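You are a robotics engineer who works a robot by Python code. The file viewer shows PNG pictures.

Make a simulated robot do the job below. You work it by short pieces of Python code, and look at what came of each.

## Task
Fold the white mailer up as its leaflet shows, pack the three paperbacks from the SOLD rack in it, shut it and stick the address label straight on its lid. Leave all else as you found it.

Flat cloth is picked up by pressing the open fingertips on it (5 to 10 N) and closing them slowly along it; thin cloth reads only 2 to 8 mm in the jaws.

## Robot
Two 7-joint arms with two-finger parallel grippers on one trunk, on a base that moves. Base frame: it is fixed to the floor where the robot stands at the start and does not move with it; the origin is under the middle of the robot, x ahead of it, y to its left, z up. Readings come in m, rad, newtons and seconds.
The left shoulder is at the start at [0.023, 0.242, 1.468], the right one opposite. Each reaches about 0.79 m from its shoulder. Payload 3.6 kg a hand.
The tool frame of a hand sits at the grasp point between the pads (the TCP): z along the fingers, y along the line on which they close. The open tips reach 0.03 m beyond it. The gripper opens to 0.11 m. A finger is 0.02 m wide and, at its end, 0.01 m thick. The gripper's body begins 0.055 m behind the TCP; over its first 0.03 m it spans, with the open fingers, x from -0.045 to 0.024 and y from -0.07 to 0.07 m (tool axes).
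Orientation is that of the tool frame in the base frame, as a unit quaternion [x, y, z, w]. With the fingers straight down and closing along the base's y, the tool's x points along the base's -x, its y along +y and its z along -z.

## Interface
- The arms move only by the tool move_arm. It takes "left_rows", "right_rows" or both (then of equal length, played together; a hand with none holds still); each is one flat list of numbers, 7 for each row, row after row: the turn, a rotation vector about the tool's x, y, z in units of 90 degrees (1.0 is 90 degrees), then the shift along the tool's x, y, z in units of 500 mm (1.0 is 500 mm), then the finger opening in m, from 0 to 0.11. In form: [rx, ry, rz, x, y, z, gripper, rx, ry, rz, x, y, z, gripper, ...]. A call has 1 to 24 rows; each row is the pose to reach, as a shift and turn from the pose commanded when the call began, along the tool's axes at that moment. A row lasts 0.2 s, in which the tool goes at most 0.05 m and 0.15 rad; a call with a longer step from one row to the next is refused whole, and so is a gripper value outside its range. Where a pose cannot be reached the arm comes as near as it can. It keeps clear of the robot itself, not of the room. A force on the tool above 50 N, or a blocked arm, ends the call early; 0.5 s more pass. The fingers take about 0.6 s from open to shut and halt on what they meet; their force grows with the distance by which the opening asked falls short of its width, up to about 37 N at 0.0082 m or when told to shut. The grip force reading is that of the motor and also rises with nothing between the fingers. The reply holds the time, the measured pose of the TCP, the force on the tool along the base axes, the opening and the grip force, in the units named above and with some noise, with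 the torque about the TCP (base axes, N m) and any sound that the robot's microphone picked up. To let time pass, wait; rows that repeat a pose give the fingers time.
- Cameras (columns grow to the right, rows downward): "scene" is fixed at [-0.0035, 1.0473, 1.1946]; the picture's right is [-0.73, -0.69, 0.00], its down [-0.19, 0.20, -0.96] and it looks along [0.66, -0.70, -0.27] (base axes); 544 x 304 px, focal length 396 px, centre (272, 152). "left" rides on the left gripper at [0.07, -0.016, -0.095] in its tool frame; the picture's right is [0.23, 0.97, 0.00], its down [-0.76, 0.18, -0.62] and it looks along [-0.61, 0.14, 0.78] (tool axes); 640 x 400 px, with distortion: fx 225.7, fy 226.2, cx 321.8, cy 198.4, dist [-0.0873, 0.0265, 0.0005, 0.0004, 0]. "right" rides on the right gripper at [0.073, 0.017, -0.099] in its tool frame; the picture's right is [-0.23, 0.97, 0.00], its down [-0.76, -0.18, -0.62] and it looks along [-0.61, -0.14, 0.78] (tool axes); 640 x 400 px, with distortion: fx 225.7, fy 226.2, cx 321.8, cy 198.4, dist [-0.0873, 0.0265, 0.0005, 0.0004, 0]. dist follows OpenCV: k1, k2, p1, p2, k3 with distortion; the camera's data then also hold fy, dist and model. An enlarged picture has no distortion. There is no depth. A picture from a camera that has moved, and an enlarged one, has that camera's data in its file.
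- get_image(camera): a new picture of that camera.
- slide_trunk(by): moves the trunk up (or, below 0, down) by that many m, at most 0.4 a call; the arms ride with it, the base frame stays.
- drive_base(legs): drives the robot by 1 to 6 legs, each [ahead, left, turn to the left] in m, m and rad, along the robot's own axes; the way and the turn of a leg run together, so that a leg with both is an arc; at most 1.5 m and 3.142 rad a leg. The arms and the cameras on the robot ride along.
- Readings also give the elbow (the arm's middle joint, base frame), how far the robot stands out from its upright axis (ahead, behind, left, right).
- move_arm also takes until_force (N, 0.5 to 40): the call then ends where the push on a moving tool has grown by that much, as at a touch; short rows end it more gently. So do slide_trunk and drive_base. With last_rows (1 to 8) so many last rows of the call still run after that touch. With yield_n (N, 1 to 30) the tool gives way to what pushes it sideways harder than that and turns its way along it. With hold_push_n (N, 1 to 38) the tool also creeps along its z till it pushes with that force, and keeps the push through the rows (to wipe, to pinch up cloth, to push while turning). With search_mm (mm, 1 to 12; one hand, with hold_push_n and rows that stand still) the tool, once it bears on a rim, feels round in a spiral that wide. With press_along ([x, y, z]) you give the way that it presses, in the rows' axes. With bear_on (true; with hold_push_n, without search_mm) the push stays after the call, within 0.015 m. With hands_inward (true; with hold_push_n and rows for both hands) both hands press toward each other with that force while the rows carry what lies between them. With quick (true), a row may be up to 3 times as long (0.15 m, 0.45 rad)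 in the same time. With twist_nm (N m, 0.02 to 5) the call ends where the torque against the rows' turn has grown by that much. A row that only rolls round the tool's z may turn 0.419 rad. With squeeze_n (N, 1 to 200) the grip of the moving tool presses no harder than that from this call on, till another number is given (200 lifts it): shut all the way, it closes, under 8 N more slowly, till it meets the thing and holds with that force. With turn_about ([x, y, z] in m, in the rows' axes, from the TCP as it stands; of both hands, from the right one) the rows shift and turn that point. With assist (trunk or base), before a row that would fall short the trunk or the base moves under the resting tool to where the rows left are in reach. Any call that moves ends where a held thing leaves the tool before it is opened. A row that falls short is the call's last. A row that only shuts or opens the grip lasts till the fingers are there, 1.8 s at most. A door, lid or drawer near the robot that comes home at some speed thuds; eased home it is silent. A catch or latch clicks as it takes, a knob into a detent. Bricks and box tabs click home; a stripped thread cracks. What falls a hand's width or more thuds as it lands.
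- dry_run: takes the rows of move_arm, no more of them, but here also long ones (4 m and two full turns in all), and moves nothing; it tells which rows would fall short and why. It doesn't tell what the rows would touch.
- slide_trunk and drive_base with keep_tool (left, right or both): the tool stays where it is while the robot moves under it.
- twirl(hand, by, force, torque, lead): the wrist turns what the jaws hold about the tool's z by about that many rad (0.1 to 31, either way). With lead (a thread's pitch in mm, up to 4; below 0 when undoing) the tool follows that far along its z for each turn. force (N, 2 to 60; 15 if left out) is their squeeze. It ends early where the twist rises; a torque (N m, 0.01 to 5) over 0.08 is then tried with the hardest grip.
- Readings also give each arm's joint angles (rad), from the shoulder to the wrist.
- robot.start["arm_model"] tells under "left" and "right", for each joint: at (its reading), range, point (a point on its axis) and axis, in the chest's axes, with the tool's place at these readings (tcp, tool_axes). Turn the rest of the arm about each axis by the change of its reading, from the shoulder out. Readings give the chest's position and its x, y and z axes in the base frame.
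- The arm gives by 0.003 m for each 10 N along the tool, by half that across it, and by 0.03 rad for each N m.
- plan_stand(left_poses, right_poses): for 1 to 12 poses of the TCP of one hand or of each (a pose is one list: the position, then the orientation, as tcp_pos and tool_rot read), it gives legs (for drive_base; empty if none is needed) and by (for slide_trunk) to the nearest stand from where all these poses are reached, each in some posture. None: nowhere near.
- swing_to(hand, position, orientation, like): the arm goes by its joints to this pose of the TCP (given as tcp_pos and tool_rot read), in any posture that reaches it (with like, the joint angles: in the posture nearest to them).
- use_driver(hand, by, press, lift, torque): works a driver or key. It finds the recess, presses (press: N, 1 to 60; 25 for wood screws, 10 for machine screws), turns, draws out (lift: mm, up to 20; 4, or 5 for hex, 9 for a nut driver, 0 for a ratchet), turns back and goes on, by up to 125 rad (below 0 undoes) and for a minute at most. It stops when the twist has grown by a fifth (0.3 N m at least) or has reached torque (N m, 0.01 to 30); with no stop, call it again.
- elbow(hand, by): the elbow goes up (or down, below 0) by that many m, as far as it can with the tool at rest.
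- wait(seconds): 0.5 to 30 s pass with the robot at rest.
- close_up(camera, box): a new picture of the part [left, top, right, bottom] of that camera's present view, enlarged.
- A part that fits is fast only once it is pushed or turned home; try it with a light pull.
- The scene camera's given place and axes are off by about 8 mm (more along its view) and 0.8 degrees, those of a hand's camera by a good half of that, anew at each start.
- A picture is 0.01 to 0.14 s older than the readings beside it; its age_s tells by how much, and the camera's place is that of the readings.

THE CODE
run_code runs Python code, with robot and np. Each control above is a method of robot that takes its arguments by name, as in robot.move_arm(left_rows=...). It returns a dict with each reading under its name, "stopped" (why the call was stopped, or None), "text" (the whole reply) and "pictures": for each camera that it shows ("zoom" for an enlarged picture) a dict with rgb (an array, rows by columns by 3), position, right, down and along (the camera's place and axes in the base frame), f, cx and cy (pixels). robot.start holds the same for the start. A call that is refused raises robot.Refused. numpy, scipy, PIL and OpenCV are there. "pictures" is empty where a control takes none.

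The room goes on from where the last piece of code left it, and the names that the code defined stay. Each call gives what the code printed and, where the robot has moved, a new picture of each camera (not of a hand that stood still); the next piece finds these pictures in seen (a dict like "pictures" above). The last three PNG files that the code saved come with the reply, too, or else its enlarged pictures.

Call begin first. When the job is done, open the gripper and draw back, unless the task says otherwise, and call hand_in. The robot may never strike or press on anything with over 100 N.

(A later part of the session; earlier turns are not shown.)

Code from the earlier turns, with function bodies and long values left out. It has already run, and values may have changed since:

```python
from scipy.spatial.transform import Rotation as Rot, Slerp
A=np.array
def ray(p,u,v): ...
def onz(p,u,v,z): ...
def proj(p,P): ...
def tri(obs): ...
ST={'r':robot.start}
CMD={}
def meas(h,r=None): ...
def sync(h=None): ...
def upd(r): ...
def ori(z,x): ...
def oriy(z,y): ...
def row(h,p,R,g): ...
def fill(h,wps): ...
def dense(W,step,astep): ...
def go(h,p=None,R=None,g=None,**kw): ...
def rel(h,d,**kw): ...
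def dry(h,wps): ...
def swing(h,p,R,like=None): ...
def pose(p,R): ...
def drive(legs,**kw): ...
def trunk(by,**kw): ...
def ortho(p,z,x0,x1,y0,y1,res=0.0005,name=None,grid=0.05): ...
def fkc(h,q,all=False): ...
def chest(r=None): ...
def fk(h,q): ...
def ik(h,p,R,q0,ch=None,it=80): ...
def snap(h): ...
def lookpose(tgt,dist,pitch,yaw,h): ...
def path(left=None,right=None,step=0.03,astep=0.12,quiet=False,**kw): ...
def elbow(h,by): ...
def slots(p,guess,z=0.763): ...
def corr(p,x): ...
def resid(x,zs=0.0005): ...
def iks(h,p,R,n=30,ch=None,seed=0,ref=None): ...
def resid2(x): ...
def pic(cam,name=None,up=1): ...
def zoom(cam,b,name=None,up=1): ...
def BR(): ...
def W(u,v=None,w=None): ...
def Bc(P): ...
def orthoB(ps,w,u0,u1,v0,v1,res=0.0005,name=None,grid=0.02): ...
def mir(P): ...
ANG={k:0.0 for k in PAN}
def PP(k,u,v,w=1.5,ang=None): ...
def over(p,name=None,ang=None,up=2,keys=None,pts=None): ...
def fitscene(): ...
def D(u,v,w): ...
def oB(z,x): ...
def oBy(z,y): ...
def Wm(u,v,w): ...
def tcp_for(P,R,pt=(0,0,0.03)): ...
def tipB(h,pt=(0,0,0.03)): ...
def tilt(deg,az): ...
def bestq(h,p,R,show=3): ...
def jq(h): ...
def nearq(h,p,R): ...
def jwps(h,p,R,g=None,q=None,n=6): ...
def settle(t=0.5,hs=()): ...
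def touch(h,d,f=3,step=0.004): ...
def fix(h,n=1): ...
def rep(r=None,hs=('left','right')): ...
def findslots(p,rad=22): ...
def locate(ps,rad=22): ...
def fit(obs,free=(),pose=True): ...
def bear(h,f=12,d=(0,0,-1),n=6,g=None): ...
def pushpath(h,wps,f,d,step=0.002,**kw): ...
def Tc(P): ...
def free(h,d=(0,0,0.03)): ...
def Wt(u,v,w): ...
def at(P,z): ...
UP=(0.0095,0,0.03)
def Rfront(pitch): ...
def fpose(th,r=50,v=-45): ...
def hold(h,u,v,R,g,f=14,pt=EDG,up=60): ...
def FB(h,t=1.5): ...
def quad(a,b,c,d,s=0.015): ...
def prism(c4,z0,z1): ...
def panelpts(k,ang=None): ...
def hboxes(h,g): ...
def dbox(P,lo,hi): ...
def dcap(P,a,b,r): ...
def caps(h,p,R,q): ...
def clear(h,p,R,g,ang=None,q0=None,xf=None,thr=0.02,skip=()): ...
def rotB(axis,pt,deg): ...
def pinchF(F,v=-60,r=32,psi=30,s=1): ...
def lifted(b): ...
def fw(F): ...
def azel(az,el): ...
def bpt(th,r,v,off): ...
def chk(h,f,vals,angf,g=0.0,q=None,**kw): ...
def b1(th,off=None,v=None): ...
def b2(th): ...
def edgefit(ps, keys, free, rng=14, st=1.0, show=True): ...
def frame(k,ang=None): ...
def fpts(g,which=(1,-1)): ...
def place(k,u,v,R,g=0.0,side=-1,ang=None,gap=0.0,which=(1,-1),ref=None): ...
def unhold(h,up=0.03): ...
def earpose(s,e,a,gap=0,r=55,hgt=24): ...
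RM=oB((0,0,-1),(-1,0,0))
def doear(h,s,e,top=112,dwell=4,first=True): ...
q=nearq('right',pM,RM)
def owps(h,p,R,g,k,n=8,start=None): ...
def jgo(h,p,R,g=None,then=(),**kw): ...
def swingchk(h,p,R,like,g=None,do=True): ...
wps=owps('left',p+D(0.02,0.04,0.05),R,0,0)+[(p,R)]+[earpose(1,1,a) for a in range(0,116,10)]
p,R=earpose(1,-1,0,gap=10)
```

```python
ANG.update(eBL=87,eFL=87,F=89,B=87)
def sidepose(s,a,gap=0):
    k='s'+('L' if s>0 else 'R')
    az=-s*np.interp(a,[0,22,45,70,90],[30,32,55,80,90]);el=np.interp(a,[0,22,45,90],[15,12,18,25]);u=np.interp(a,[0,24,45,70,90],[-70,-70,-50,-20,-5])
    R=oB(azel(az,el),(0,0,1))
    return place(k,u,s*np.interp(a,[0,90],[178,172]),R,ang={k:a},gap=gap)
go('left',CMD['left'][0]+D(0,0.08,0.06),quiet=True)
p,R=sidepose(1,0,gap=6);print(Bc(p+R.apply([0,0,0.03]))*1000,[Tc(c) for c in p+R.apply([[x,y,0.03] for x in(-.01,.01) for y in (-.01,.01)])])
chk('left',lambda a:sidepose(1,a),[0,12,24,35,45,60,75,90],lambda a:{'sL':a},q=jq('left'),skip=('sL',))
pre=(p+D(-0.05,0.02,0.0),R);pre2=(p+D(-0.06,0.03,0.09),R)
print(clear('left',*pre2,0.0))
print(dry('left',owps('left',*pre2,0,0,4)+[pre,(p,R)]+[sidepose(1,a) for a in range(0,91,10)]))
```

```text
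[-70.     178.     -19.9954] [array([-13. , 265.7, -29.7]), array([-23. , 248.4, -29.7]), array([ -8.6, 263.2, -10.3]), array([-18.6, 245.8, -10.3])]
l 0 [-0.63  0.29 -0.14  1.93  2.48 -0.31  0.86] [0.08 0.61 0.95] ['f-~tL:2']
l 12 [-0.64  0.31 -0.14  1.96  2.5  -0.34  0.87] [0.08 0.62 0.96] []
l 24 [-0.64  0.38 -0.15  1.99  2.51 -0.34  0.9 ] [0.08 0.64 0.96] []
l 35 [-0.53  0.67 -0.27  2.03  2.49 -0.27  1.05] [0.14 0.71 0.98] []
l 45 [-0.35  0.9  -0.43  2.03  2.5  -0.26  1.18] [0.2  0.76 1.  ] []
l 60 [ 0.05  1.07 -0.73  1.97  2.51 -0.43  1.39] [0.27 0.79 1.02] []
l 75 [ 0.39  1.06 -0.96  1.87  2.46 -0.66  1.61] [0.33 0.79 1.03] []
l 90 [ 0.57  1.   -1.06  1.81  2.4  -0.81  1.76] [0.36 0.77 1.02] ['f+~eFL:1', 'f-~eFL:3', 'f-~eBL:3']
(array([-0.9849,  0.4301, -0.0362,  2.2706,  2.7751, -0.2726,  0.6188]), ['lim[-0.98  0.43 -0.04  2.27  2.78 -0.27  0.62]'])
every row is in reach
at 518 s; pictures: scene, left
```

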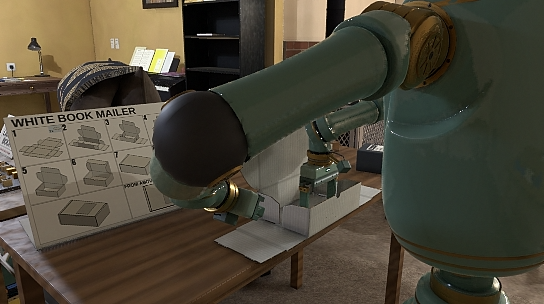

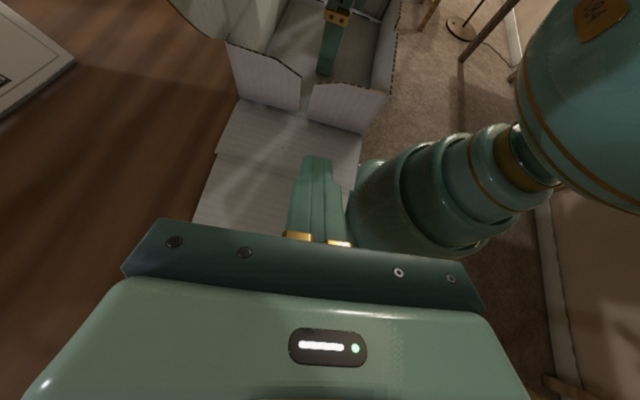

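```python
bear('right',28)
pre=(p+D(-0.026,0.008,0.0),R);pre2=(p+D(-0.026,0.008,0.065),R)
jgo('left',*pre2,0.0);path(left=[pre,(p,R)],step=0.012);settle(0.5,['left'])
over(pic('left'),'z0.png')
wps=[sidepose(1,a) for a in [0,6,12,18,24,30,37,45,52,60,68,75,82,88]]
for seg in (wps[:3],wps[3:6],wps[6:10],wps[10:]):
    r=path(left=seg,step=0.01,astep=0.07)
    if r['bad'] or np.linalg.norm(r['left_force'])>9: print('abort');break
settle(5,['left','right'])
over(pic('right'),'z1.png',ang={'sL':88});over(pic('left'),'z2.png',ang={'sL':88})
```

```text
r tipB [ -8.6 -21.1   1.7] FB [-2.2 -3.9 29.9] w 0.1095 gf 0.0 err [0. 0. 0.]
l tipB [-97.  185.8  44.7] FB [ 0.7 -0.2 -0.6] w 0.0 gf 28.4 err [-0.9 -0.1 -0.4]
l tipB [-70.1 179.6 -19.9] FB [0.3 0.4 0.8] w 0.0 gf 28.9 err [-0.1  1.7  0. ]
l tipB [-70.  179.6 -19.6] FB [-0.8  0.2 -0.2] w 0.0 gf 28.3 err [-0.   1.7  0.3]
l tipB [-69.4 178.5   0.7] FB [-1.4 -0.4 -1.1] w 0.0 gf 28.4 err [ 0.7 -0.2  0.6]
l tipB [-65.1 175.2  17.6] FB [-1.3  1.5 -3.1] w 0.0 gf 28.4 err [-0.7 -0.3  0.4]
l tipB [-31.7 157.7  42.3] FB [-2.1  1.3 -1.3] w 0.0 gf 28.6 err [ 0.3  0.8 -0.2]
l tipB [ -6.6 130.3  53.6] FB [-0.8  2.   0.1] w 0.0 gf 28.8 err [-0.3  2.4  0.3]
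l tipB [ -6.8 130.   53.1] FB [0.2 0.4 0.9] w 0.0 gf 28.0 err [-0.5  2.1 -0.2]
r tipB [ -8.5 -21.    1.7] FB [-1.4 -4.8 28.5] w 0.1095 gf 0.0 err [0.1 0.1 0. ]
at 536 s; pictures: scene, left, z0.png, z1.png, z2.png
```

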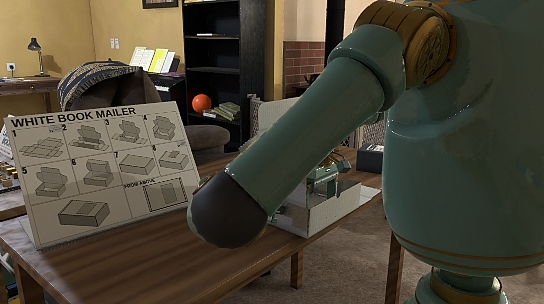

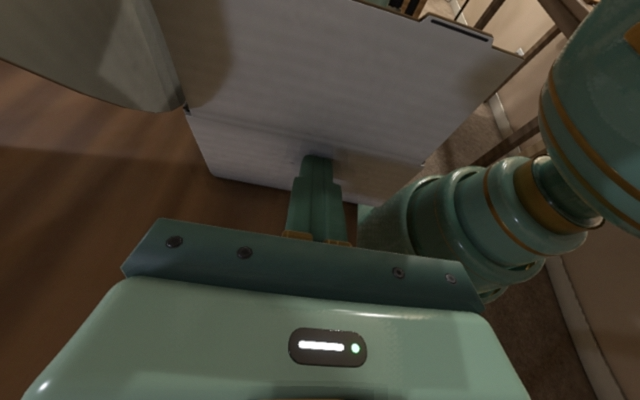

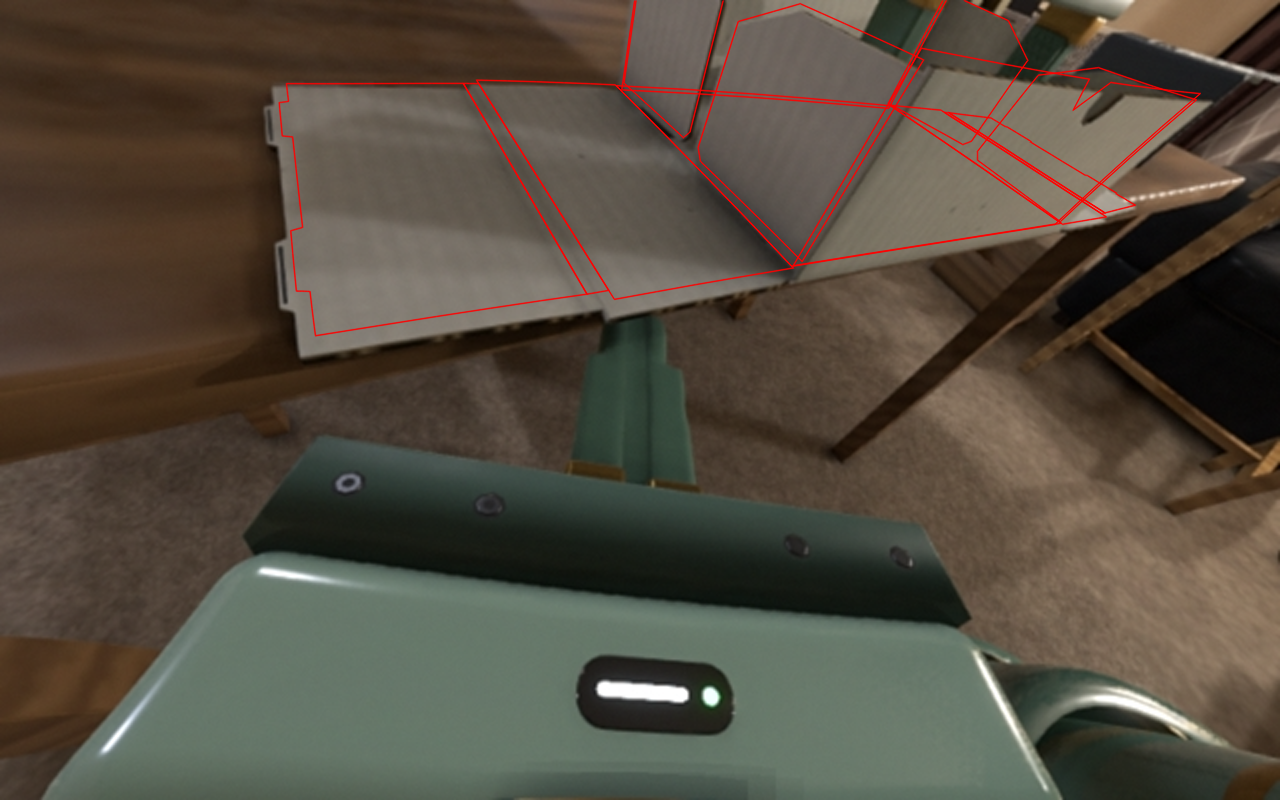

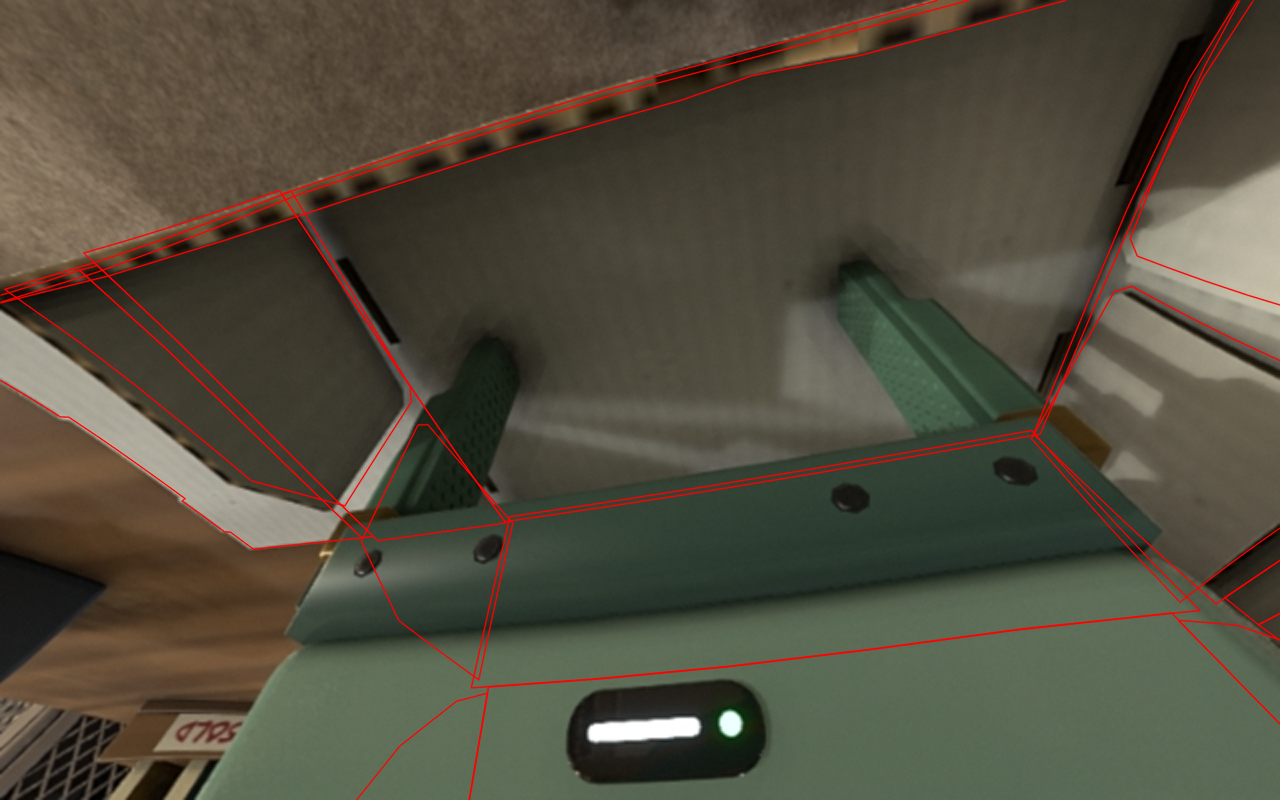

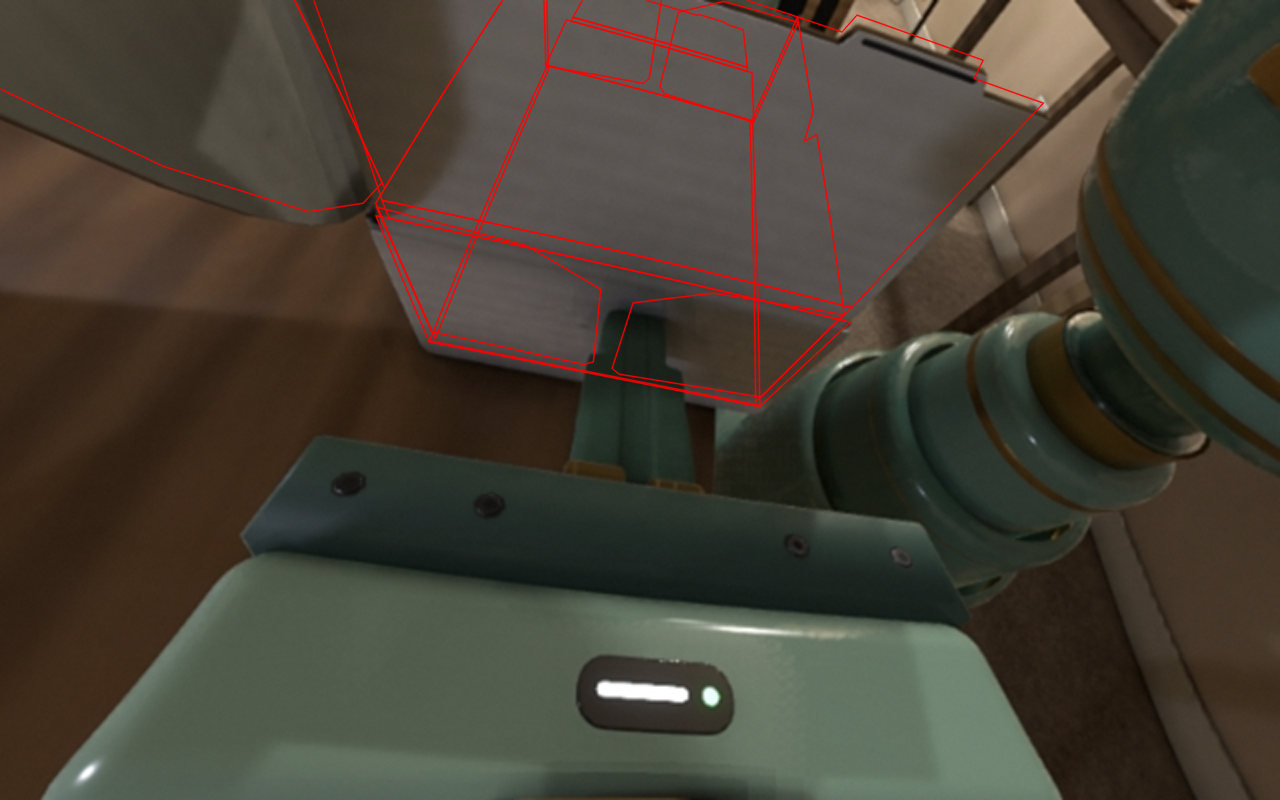

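```python
touch('left',D(0,-0.008,0),3.5,0.002);print(tipB('left',UP))
settle(12,['left'])
go('left',CMD['left'][0]+D(0,0.06,0.04),step=0.015,quiet=True);settle(1)
ANG['sL']=80
over(pic('left'),'z0.png');over(zoom('scene',[220,130,390,260]),'z1.png')
```

```text
l tipB [ -7.2 127.2  53.7] FB [-1.8  1.1 -0.6] w 0.0 gf 28.8 err [0. 0. 0.]
[ -7.1 123.2  62.3]
l tipB [ -6.8 127.2  53.8] FB [0.1 1.  0.4] w 0.0 gf 28.2 err [0.4 0.1 0.1]
at 552 s; pictures: scene, left, z0.png, z1.png
```

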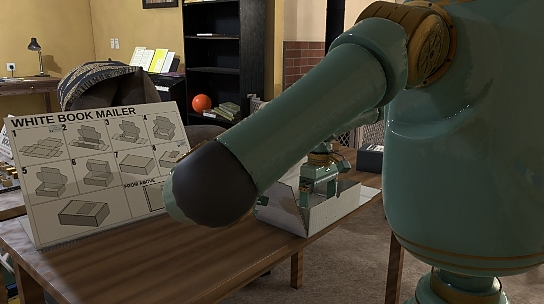

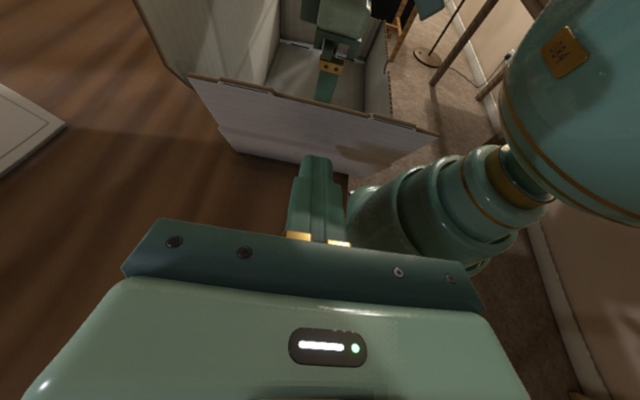

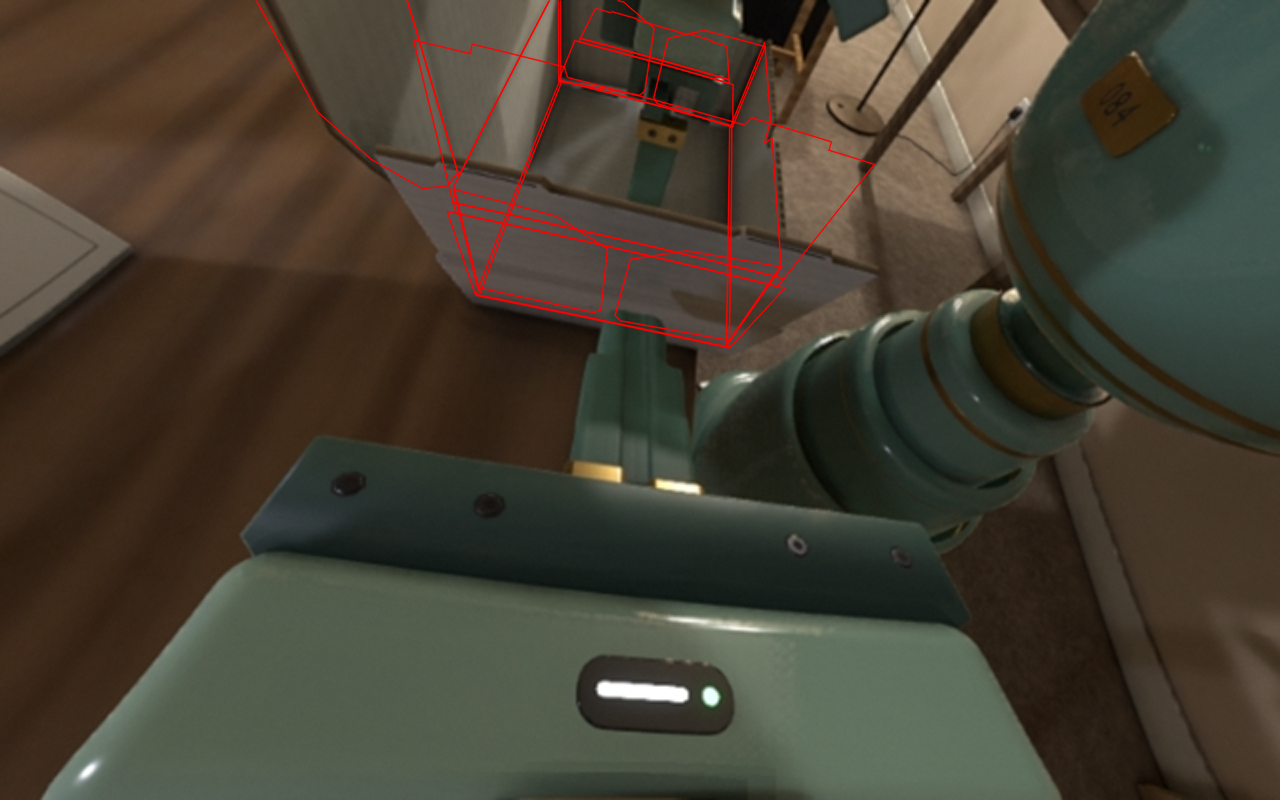

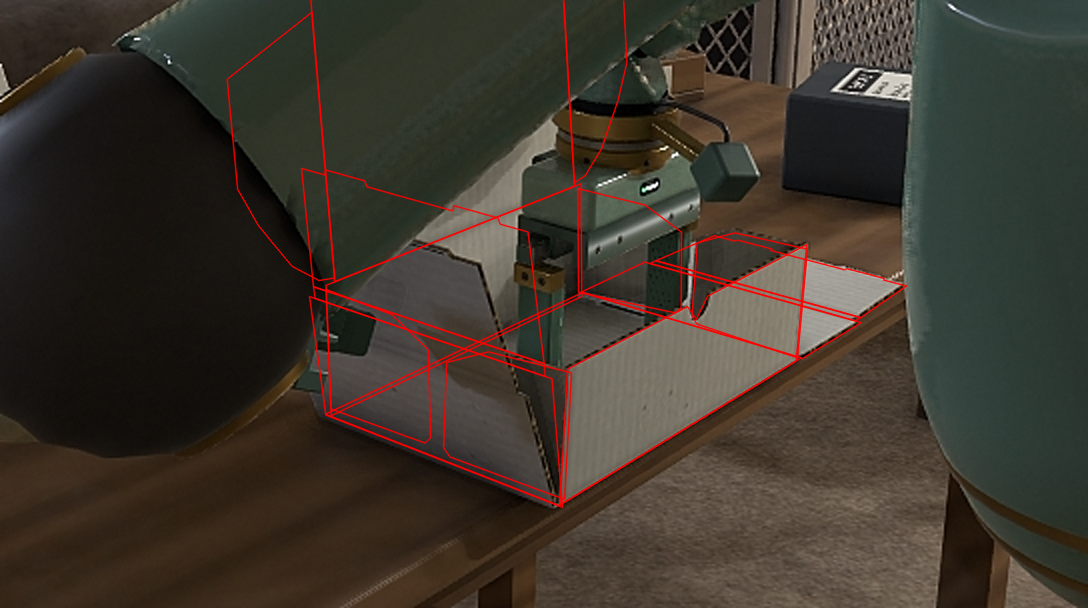

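```python
ANG['sL']=66
def rollang(s,ph,out=90):
    n='L' if s>0 else 'R';return {'s'+n:out,'t'+n:ph/2,'i'+n:ph/2}
VW={1:122.7,-1:122.2}
def rollpose(s,ph,out=90,u=-8,gap=0,extra=0):
    n='L' if s>0 else 'R';tau=np.radians(np.interp(ph,[0,45,90,120,135,150,180],[60,55,35,13,4,0,0]))
    R=oB((0,-s*np.sin(tau),-np.cos(tau)),(-1,0,0));m=D(0,-s*np.cos(tau),np.sin(tau));sg=int(np.sign(R.apply([0,1,0])@m))
    r=np.interp(ph,[0,70,120,180],[56,56,50,52])
    p,_=place('i'+n,u,s*(200+r),R,0.0,ang=rollang(s,ph,out),which=(sg,),gap=gap)
    vB=s*Bc(p+R.apply([0,0,0.03]))[1]*1000
    g=max((VW[s]+0.5+extra-vB)/np.cos(tau),np.interp(ph,[0,45,50],[72,70,0]))/1000
    return p-m*g/2,R,g
for ph in [0,20,45,70,90,120,135,150,165,180]:
    p,R,g=rollpose(1,ph);q,o=clear('left',p,R,g,ang=rollang(1,ph),q0=None if ph==0 else q,skip=('iL','sL'))
    print(ph,(Bc(p+R.apply([0,0,0.03]))*1000).round(0),round(g,3),q.round(2),o)
RS=oB(tilt(20,90),(0,-1,0));pS=tcp_for(Wm(-5,-45,4),RS,UP)
print(clear('right',pS,RS,0.085,q0=nearq('right',pS,RS)))
```

```text
0 [ -8. 144. 106.] 0.072 [ 0.27  0.93 -0.51  1.99  2.11 -1.15  0.7 ] []
20 [ -8. 122. 105.] 0.071 [ 0.33  0.89 -0.58  2.02  1.99 -1.14  0.82] []
45 [ -8. 101.  90.] 0.077 [ 0.38  0.83 -0.65  2.02  1.86 -1.15  0.91] ['f+~eFL:3']
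70 [-8. 94. 72.] 0.082 [ 0.5   0.8  -0.79  2.06  1.65 -1.26  1.18] ['f+~eFL:2']
90 [-8. 92. 59.] 0.075 [ 0.59  0.76 -0.88  2.07  1.55 -1.4   1.38] ['f+~eFL:3']
120 [-8. 97. 48.] 0.055 [ 0.84  0.62 -1.13  2.05  1.55 -1.85  1.85] ['f+~eFL:3']
135 [ -8. 100.  41.] 0.047 [ 0.92  0.55 -1.24  2.    1.6  -2.02  2.01] ['f+~eFL:3']
150 [ -8. 105.  33.] 0.037 [ 0.94  0.52 -1.28  1.96  1.62 -2.08  2.06] ['f+~eFL:2', 'F+~eFL:2']
165 [ -8. 111.  26.] 0.025 [ 0.92  0.54 -1.28  1.96  1.59 -2.06  2.03] ['f+~eFL:2', 'F+~eFL:2']
180 [ -8. 117.  22.] 0.012 [ 0.91  0.55 -1.27  1.96  1.58 -2.04  2.01] ['f+~eFL:2', 'F+~eFL:2', 'F-~tL:2']
(array([ 1.1379,  0.5622, -1.5922,  1.8496,  1.4643, -1.2554,  0.0303]), ['body~F:15'])
at 552 s; pictures: none, as the robot has not moved
```

```python
unhold('right',0.025)
jgo('right',Wm(-5,-20,60),RM,0.085,quiet=True)
jgo('right',Wm(-5,-25,130),RM,0.085,quiet=True)
jgo('right',tcp_for(Wm(-5,-45,100),RS,UP),RS,0.085,quiet=True)
hold('right',-3,-45,RS,0.085,28,pt=UP,up=50)
locate([pic('right'),pic('left')])
p,R,g=rollpose(1,0,out=64,gap=12)
go('left',CMD['left'][0]+D(0,0.05,0.03),quiet=True)
wps=[rollpose(1,0,out=o) for o in (66,74,82,89)]+[rollpose(1,ph) for ph in (10,20,30,45,60,75,90,105,120,135,150,180)]
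jgo('left',p+D(0,0.02,0),R,g,then=[(p,R,g)]+wps[:14]);go('left',p,R,g,quiet=True)
path(left=wps[:4],step=0.01)
over(pic('left'),'z0.png',ang=rollang(1,0))
path(left=wps[4:8],step=0.008,astep=0.06);settle(1,['left','right'])
over(pic('left'),'z1.png',ang=rollang(1,45));over(zoom('scene',[220,130,390,260]),'z2.png',ang=rollang(1,45))
```

```text
r tipB [ -8.9 -21.3   1.9] FB [ 0.8 -0.1  3.1] w 0.1095 gf 0.1 err [0. 0. 0.]
r tipB [ -2.3 -35.7   6.5] FB [-2.9 -2.7 26.7] w 0.0848 gf 0.0 err [0. 0. 0.]
right {}
left {}
not located
l tipB [ -6.9 235.6  83.5] FB [ 0.   0.  -0.3] w 0.0723 gf 0.1 err [ 1.3 -0.7  0. ]
l tipB [ -6.9 148.  106.1] FB [ 0.2  0.6 -0.8] w 0.0722 gf 0.1 err [ 1.2  1.6 -0.2]
l tipB [ -6.4 101.6  92.5] FB [0.4 0.8 2.4] w 0.0775 gf 1.3 err [1.8 0.8 2.4]
l tipB [ -6.5 101.8  92.3] FB [-0.2  0.6  2.1] w 0.0775 gf 0.9 err [1.7 1.  2.2]
r tipB [ -2.2 -35.5   6.5] FB [-1.3 -1.1 29. ] w 0.0848 gf 0.0 err [0.  0.1 0. ]
at 577 s; pictures: scene, right, left, z0.png, z1.png, z2.png
```

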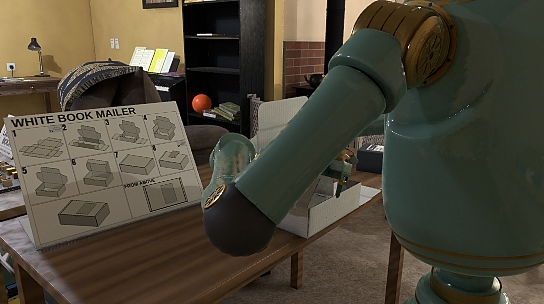

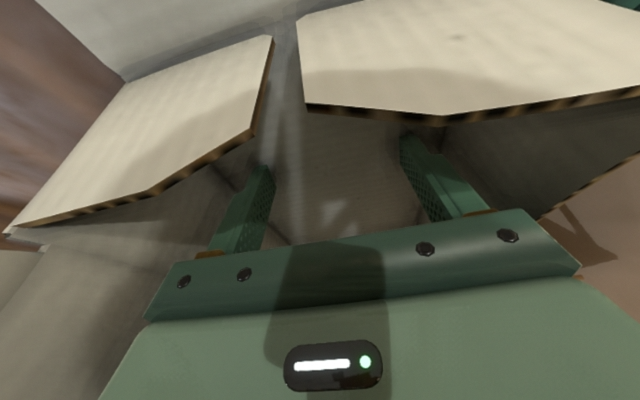

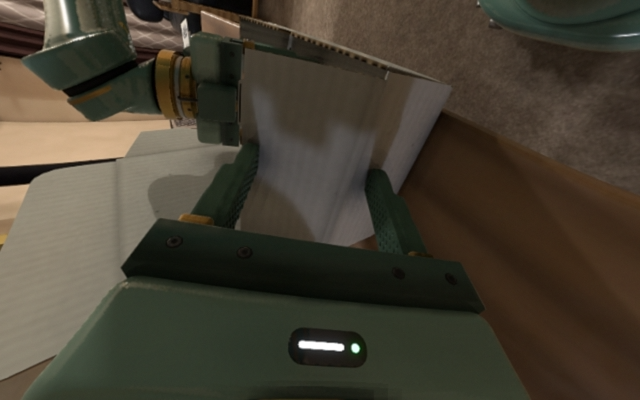

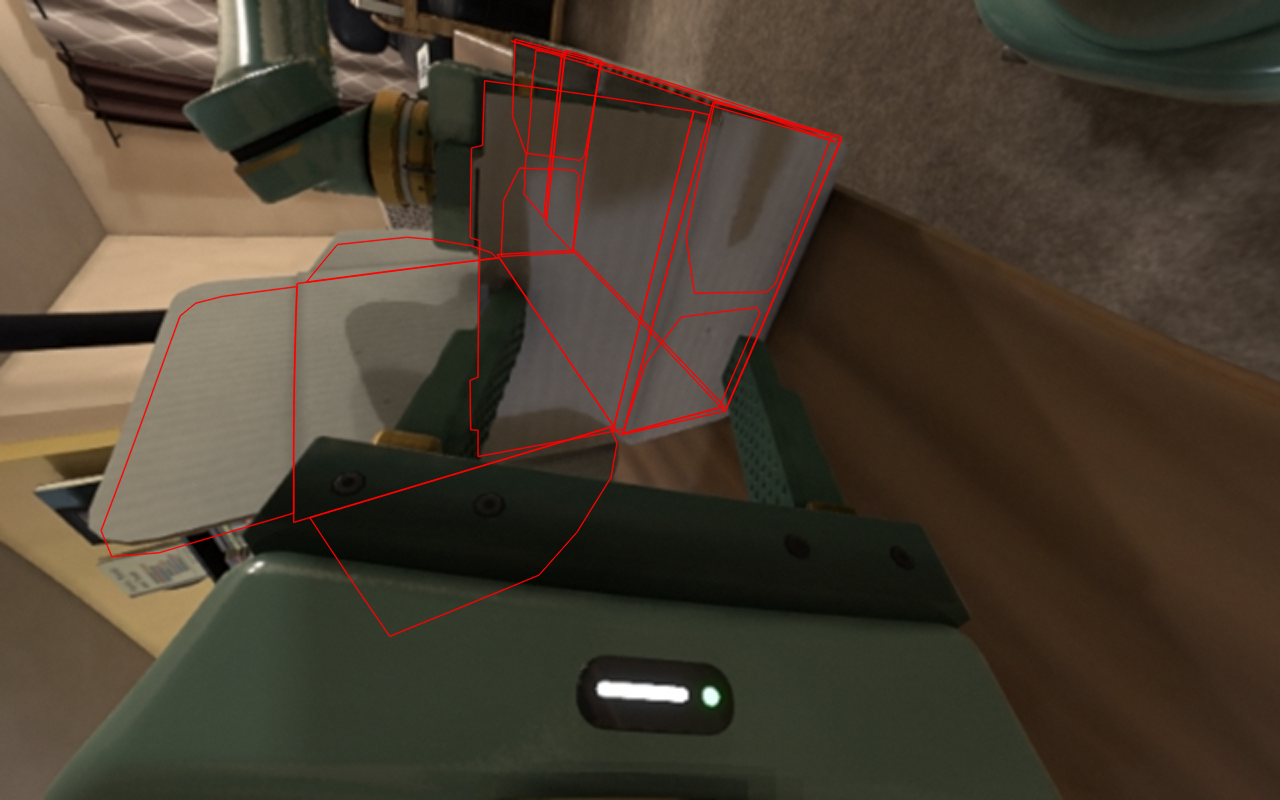

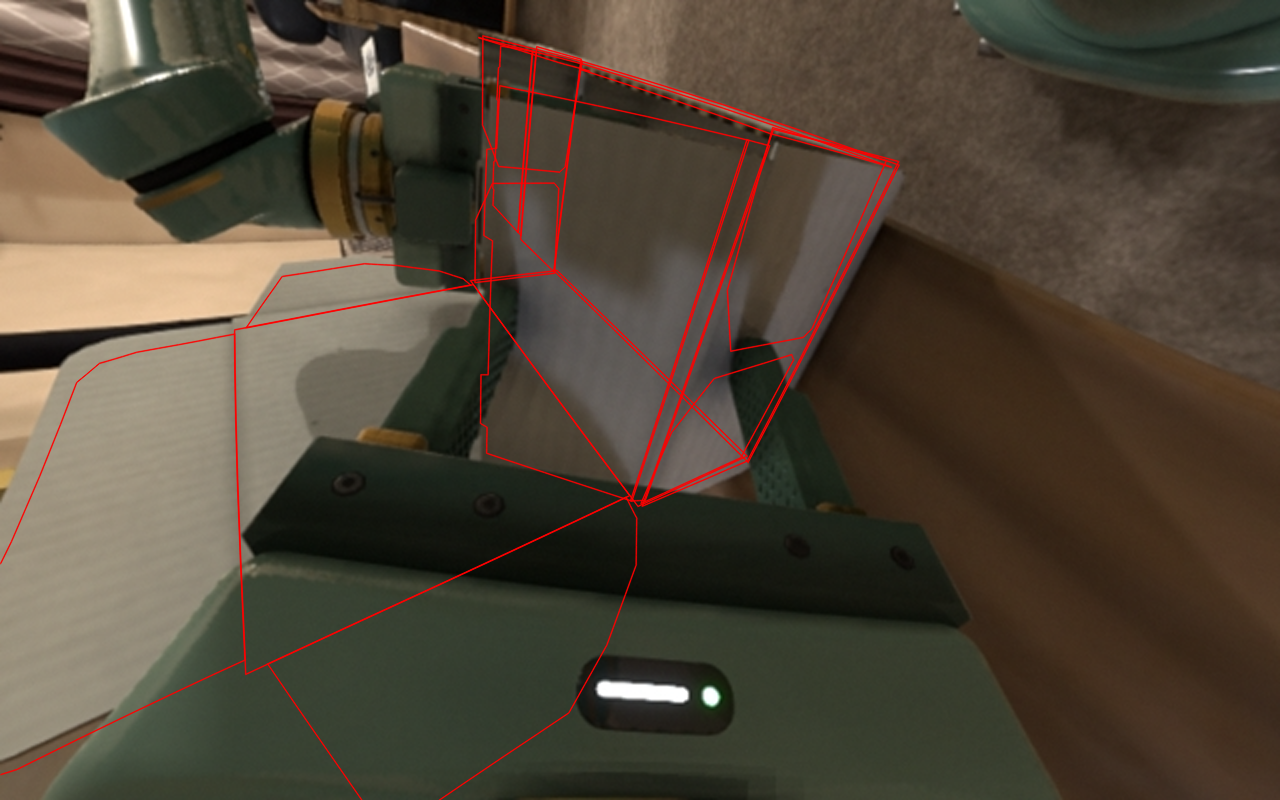

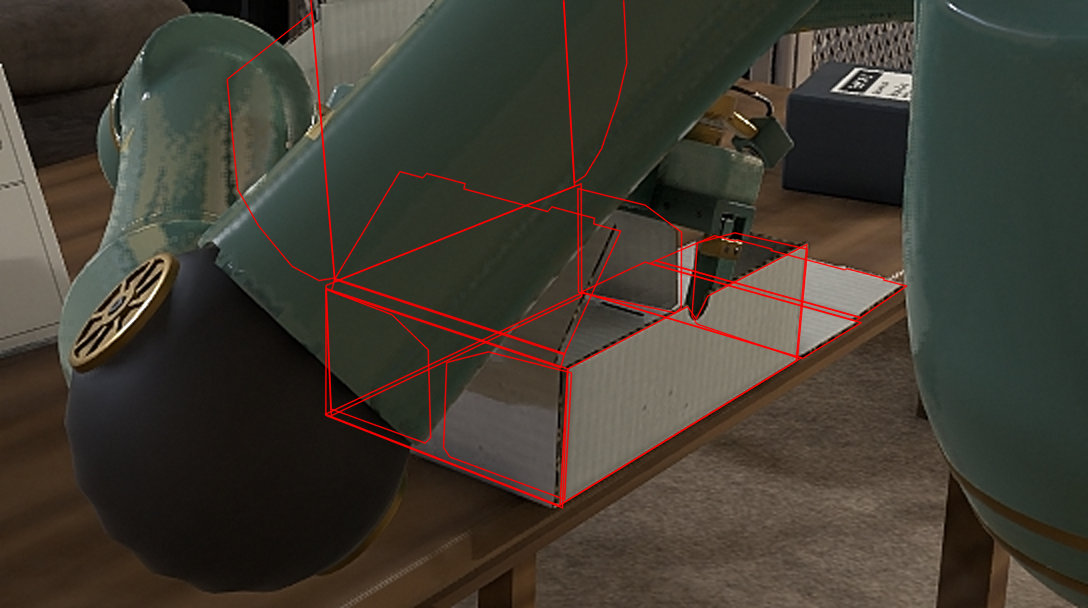

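```python
for seg in [(55,65,75,90),(100,110,120),(128,135,143,150)]:
    r=path(left=[rollpose(1,ph) for ph in seg],step=0.006,astep=0.05,quiet=True);settle(1.0,['left'])
    if seg[-1]==120: over(pic('left'),'z0.png',ang=rollang(1,120))
    if r['bad'] or np.linalg.norm(ST['r']['left_force'])>10: print('abort');break
over(pic('left'),'z1.png',ang=rollang(1,seg[-1]));zoom('scene',[220,130,390,260],'z2.png',2)
```

```text
l tipB [-7.4 93.4 61.5] FB [-0.4  0.3  1.6] w 0.075 gf 0.2 err [0.5 1.2 2.1]
l tipB [-7.7 97.1 49.3] FB [-2.4  0.1  1.5] w 0.0546 gf 0.6 err [0.4 0.7 1.1]
l tipB [ -6.8 103.7  37.6] FB [-0.6  0.3 -0.4] w 0.0371 gf 1.9 err [0. 0. 0.]
  >> ['stopped in row 6 (left hand): the held thing left the tool; the commanded pose is now the measured one']
l tipB [ -6.9 103.6  37.7] FB [0.8 0.5 0.2] w 0.0371 gf 1.6 err [ 0.  -0.1  0.1]
abort
at 586 s; pictures: scene, left, z0.png, z1.png, z2.png
```

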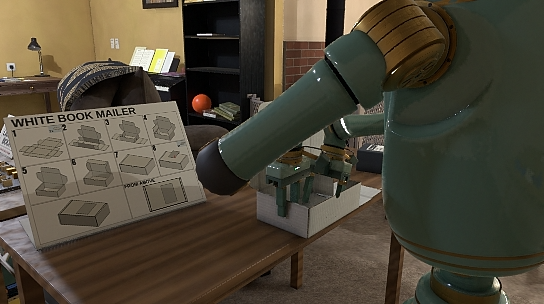

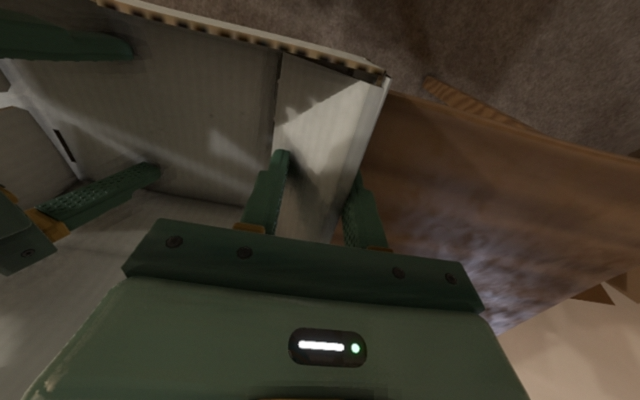

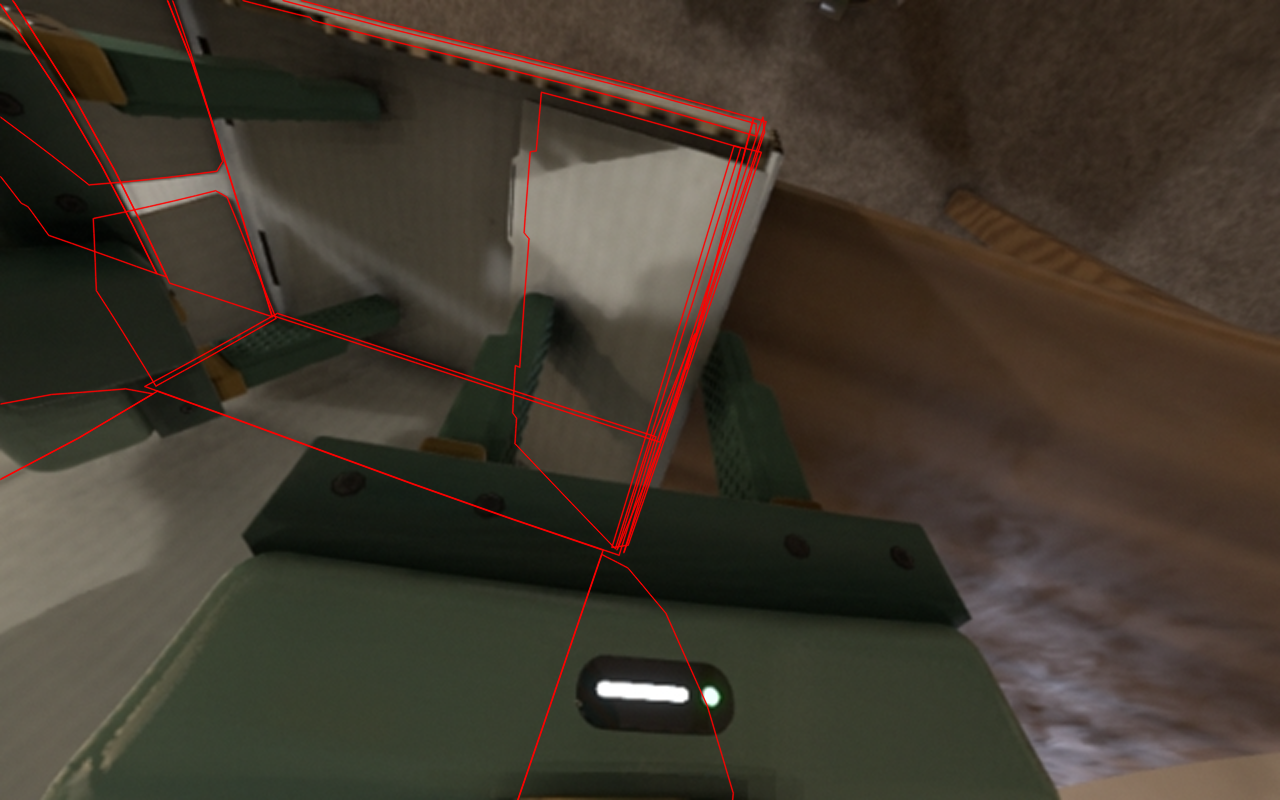

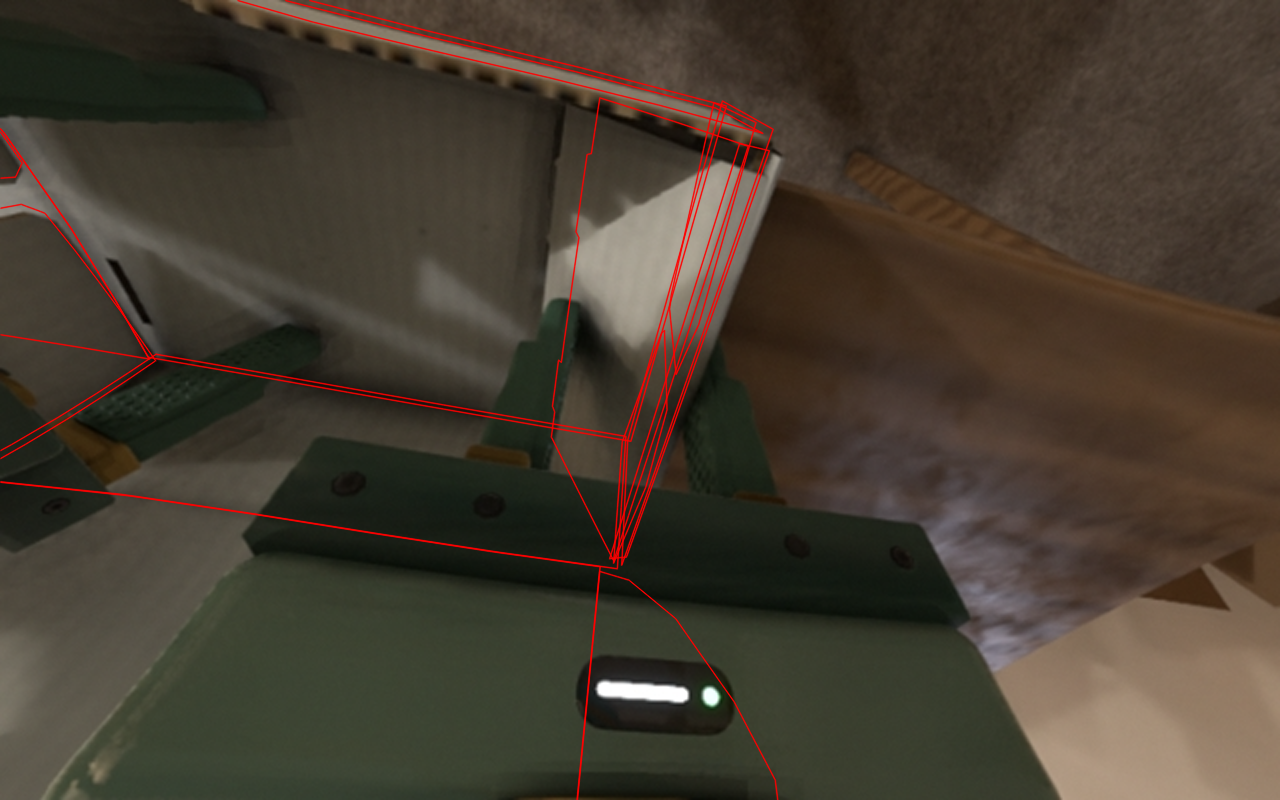

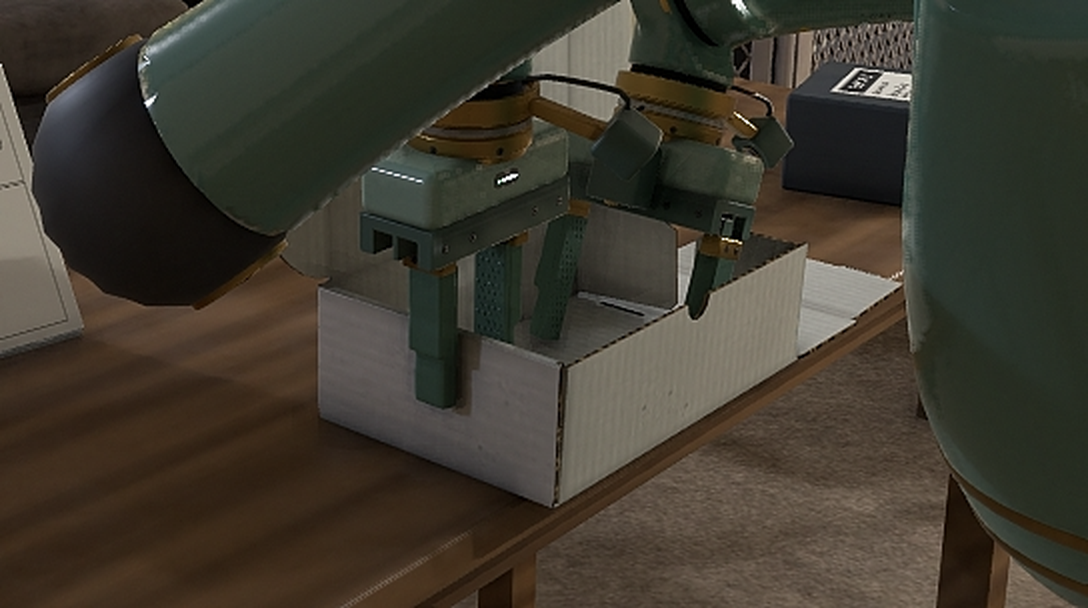

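```python
for ph in [150,157,164,170]:
    p,R,g=rollpose(1,ph)
    r=go('left',p,R,g,step=0.004,quiet=True);settle(0.8,['left'])
    if np.linalg.norm(ST['r']['left_force'])>10 or ST['r']['left_gripper_force']>14: print('abort',ph);break
zoom('left',[270,20,420,140],'z0.png',2);over(pic('left'),'z1.png',ang=rollang(1,ph))
```

```text
l tipB [ -7.4 105.4  33.3] FB [-0.2 -1.   1.8] w 0.0366 gf 0.9 err [0.5 0.7 0.4]
l tipB [ -7.9 107.6  30.2] FB [0.1 0.1 2. ] w 0.0316 gf 0.2 err [0.1 0.2 0.9]
l tipB [ -8.5 110.7  27.9] FB [ 0.2 -1.3  1.4] w 0.0262 gf 1.0 err [-0.5  0.5  1.5]
l tipB [ -8.4 112.3  28.7] FB [-0.  -1.9  6.5] w 0.0235 gf 12.4 err [-0.5 -0.2  4.2]
at 592 s; pictures: scene, left, z0.png, z1.png
```

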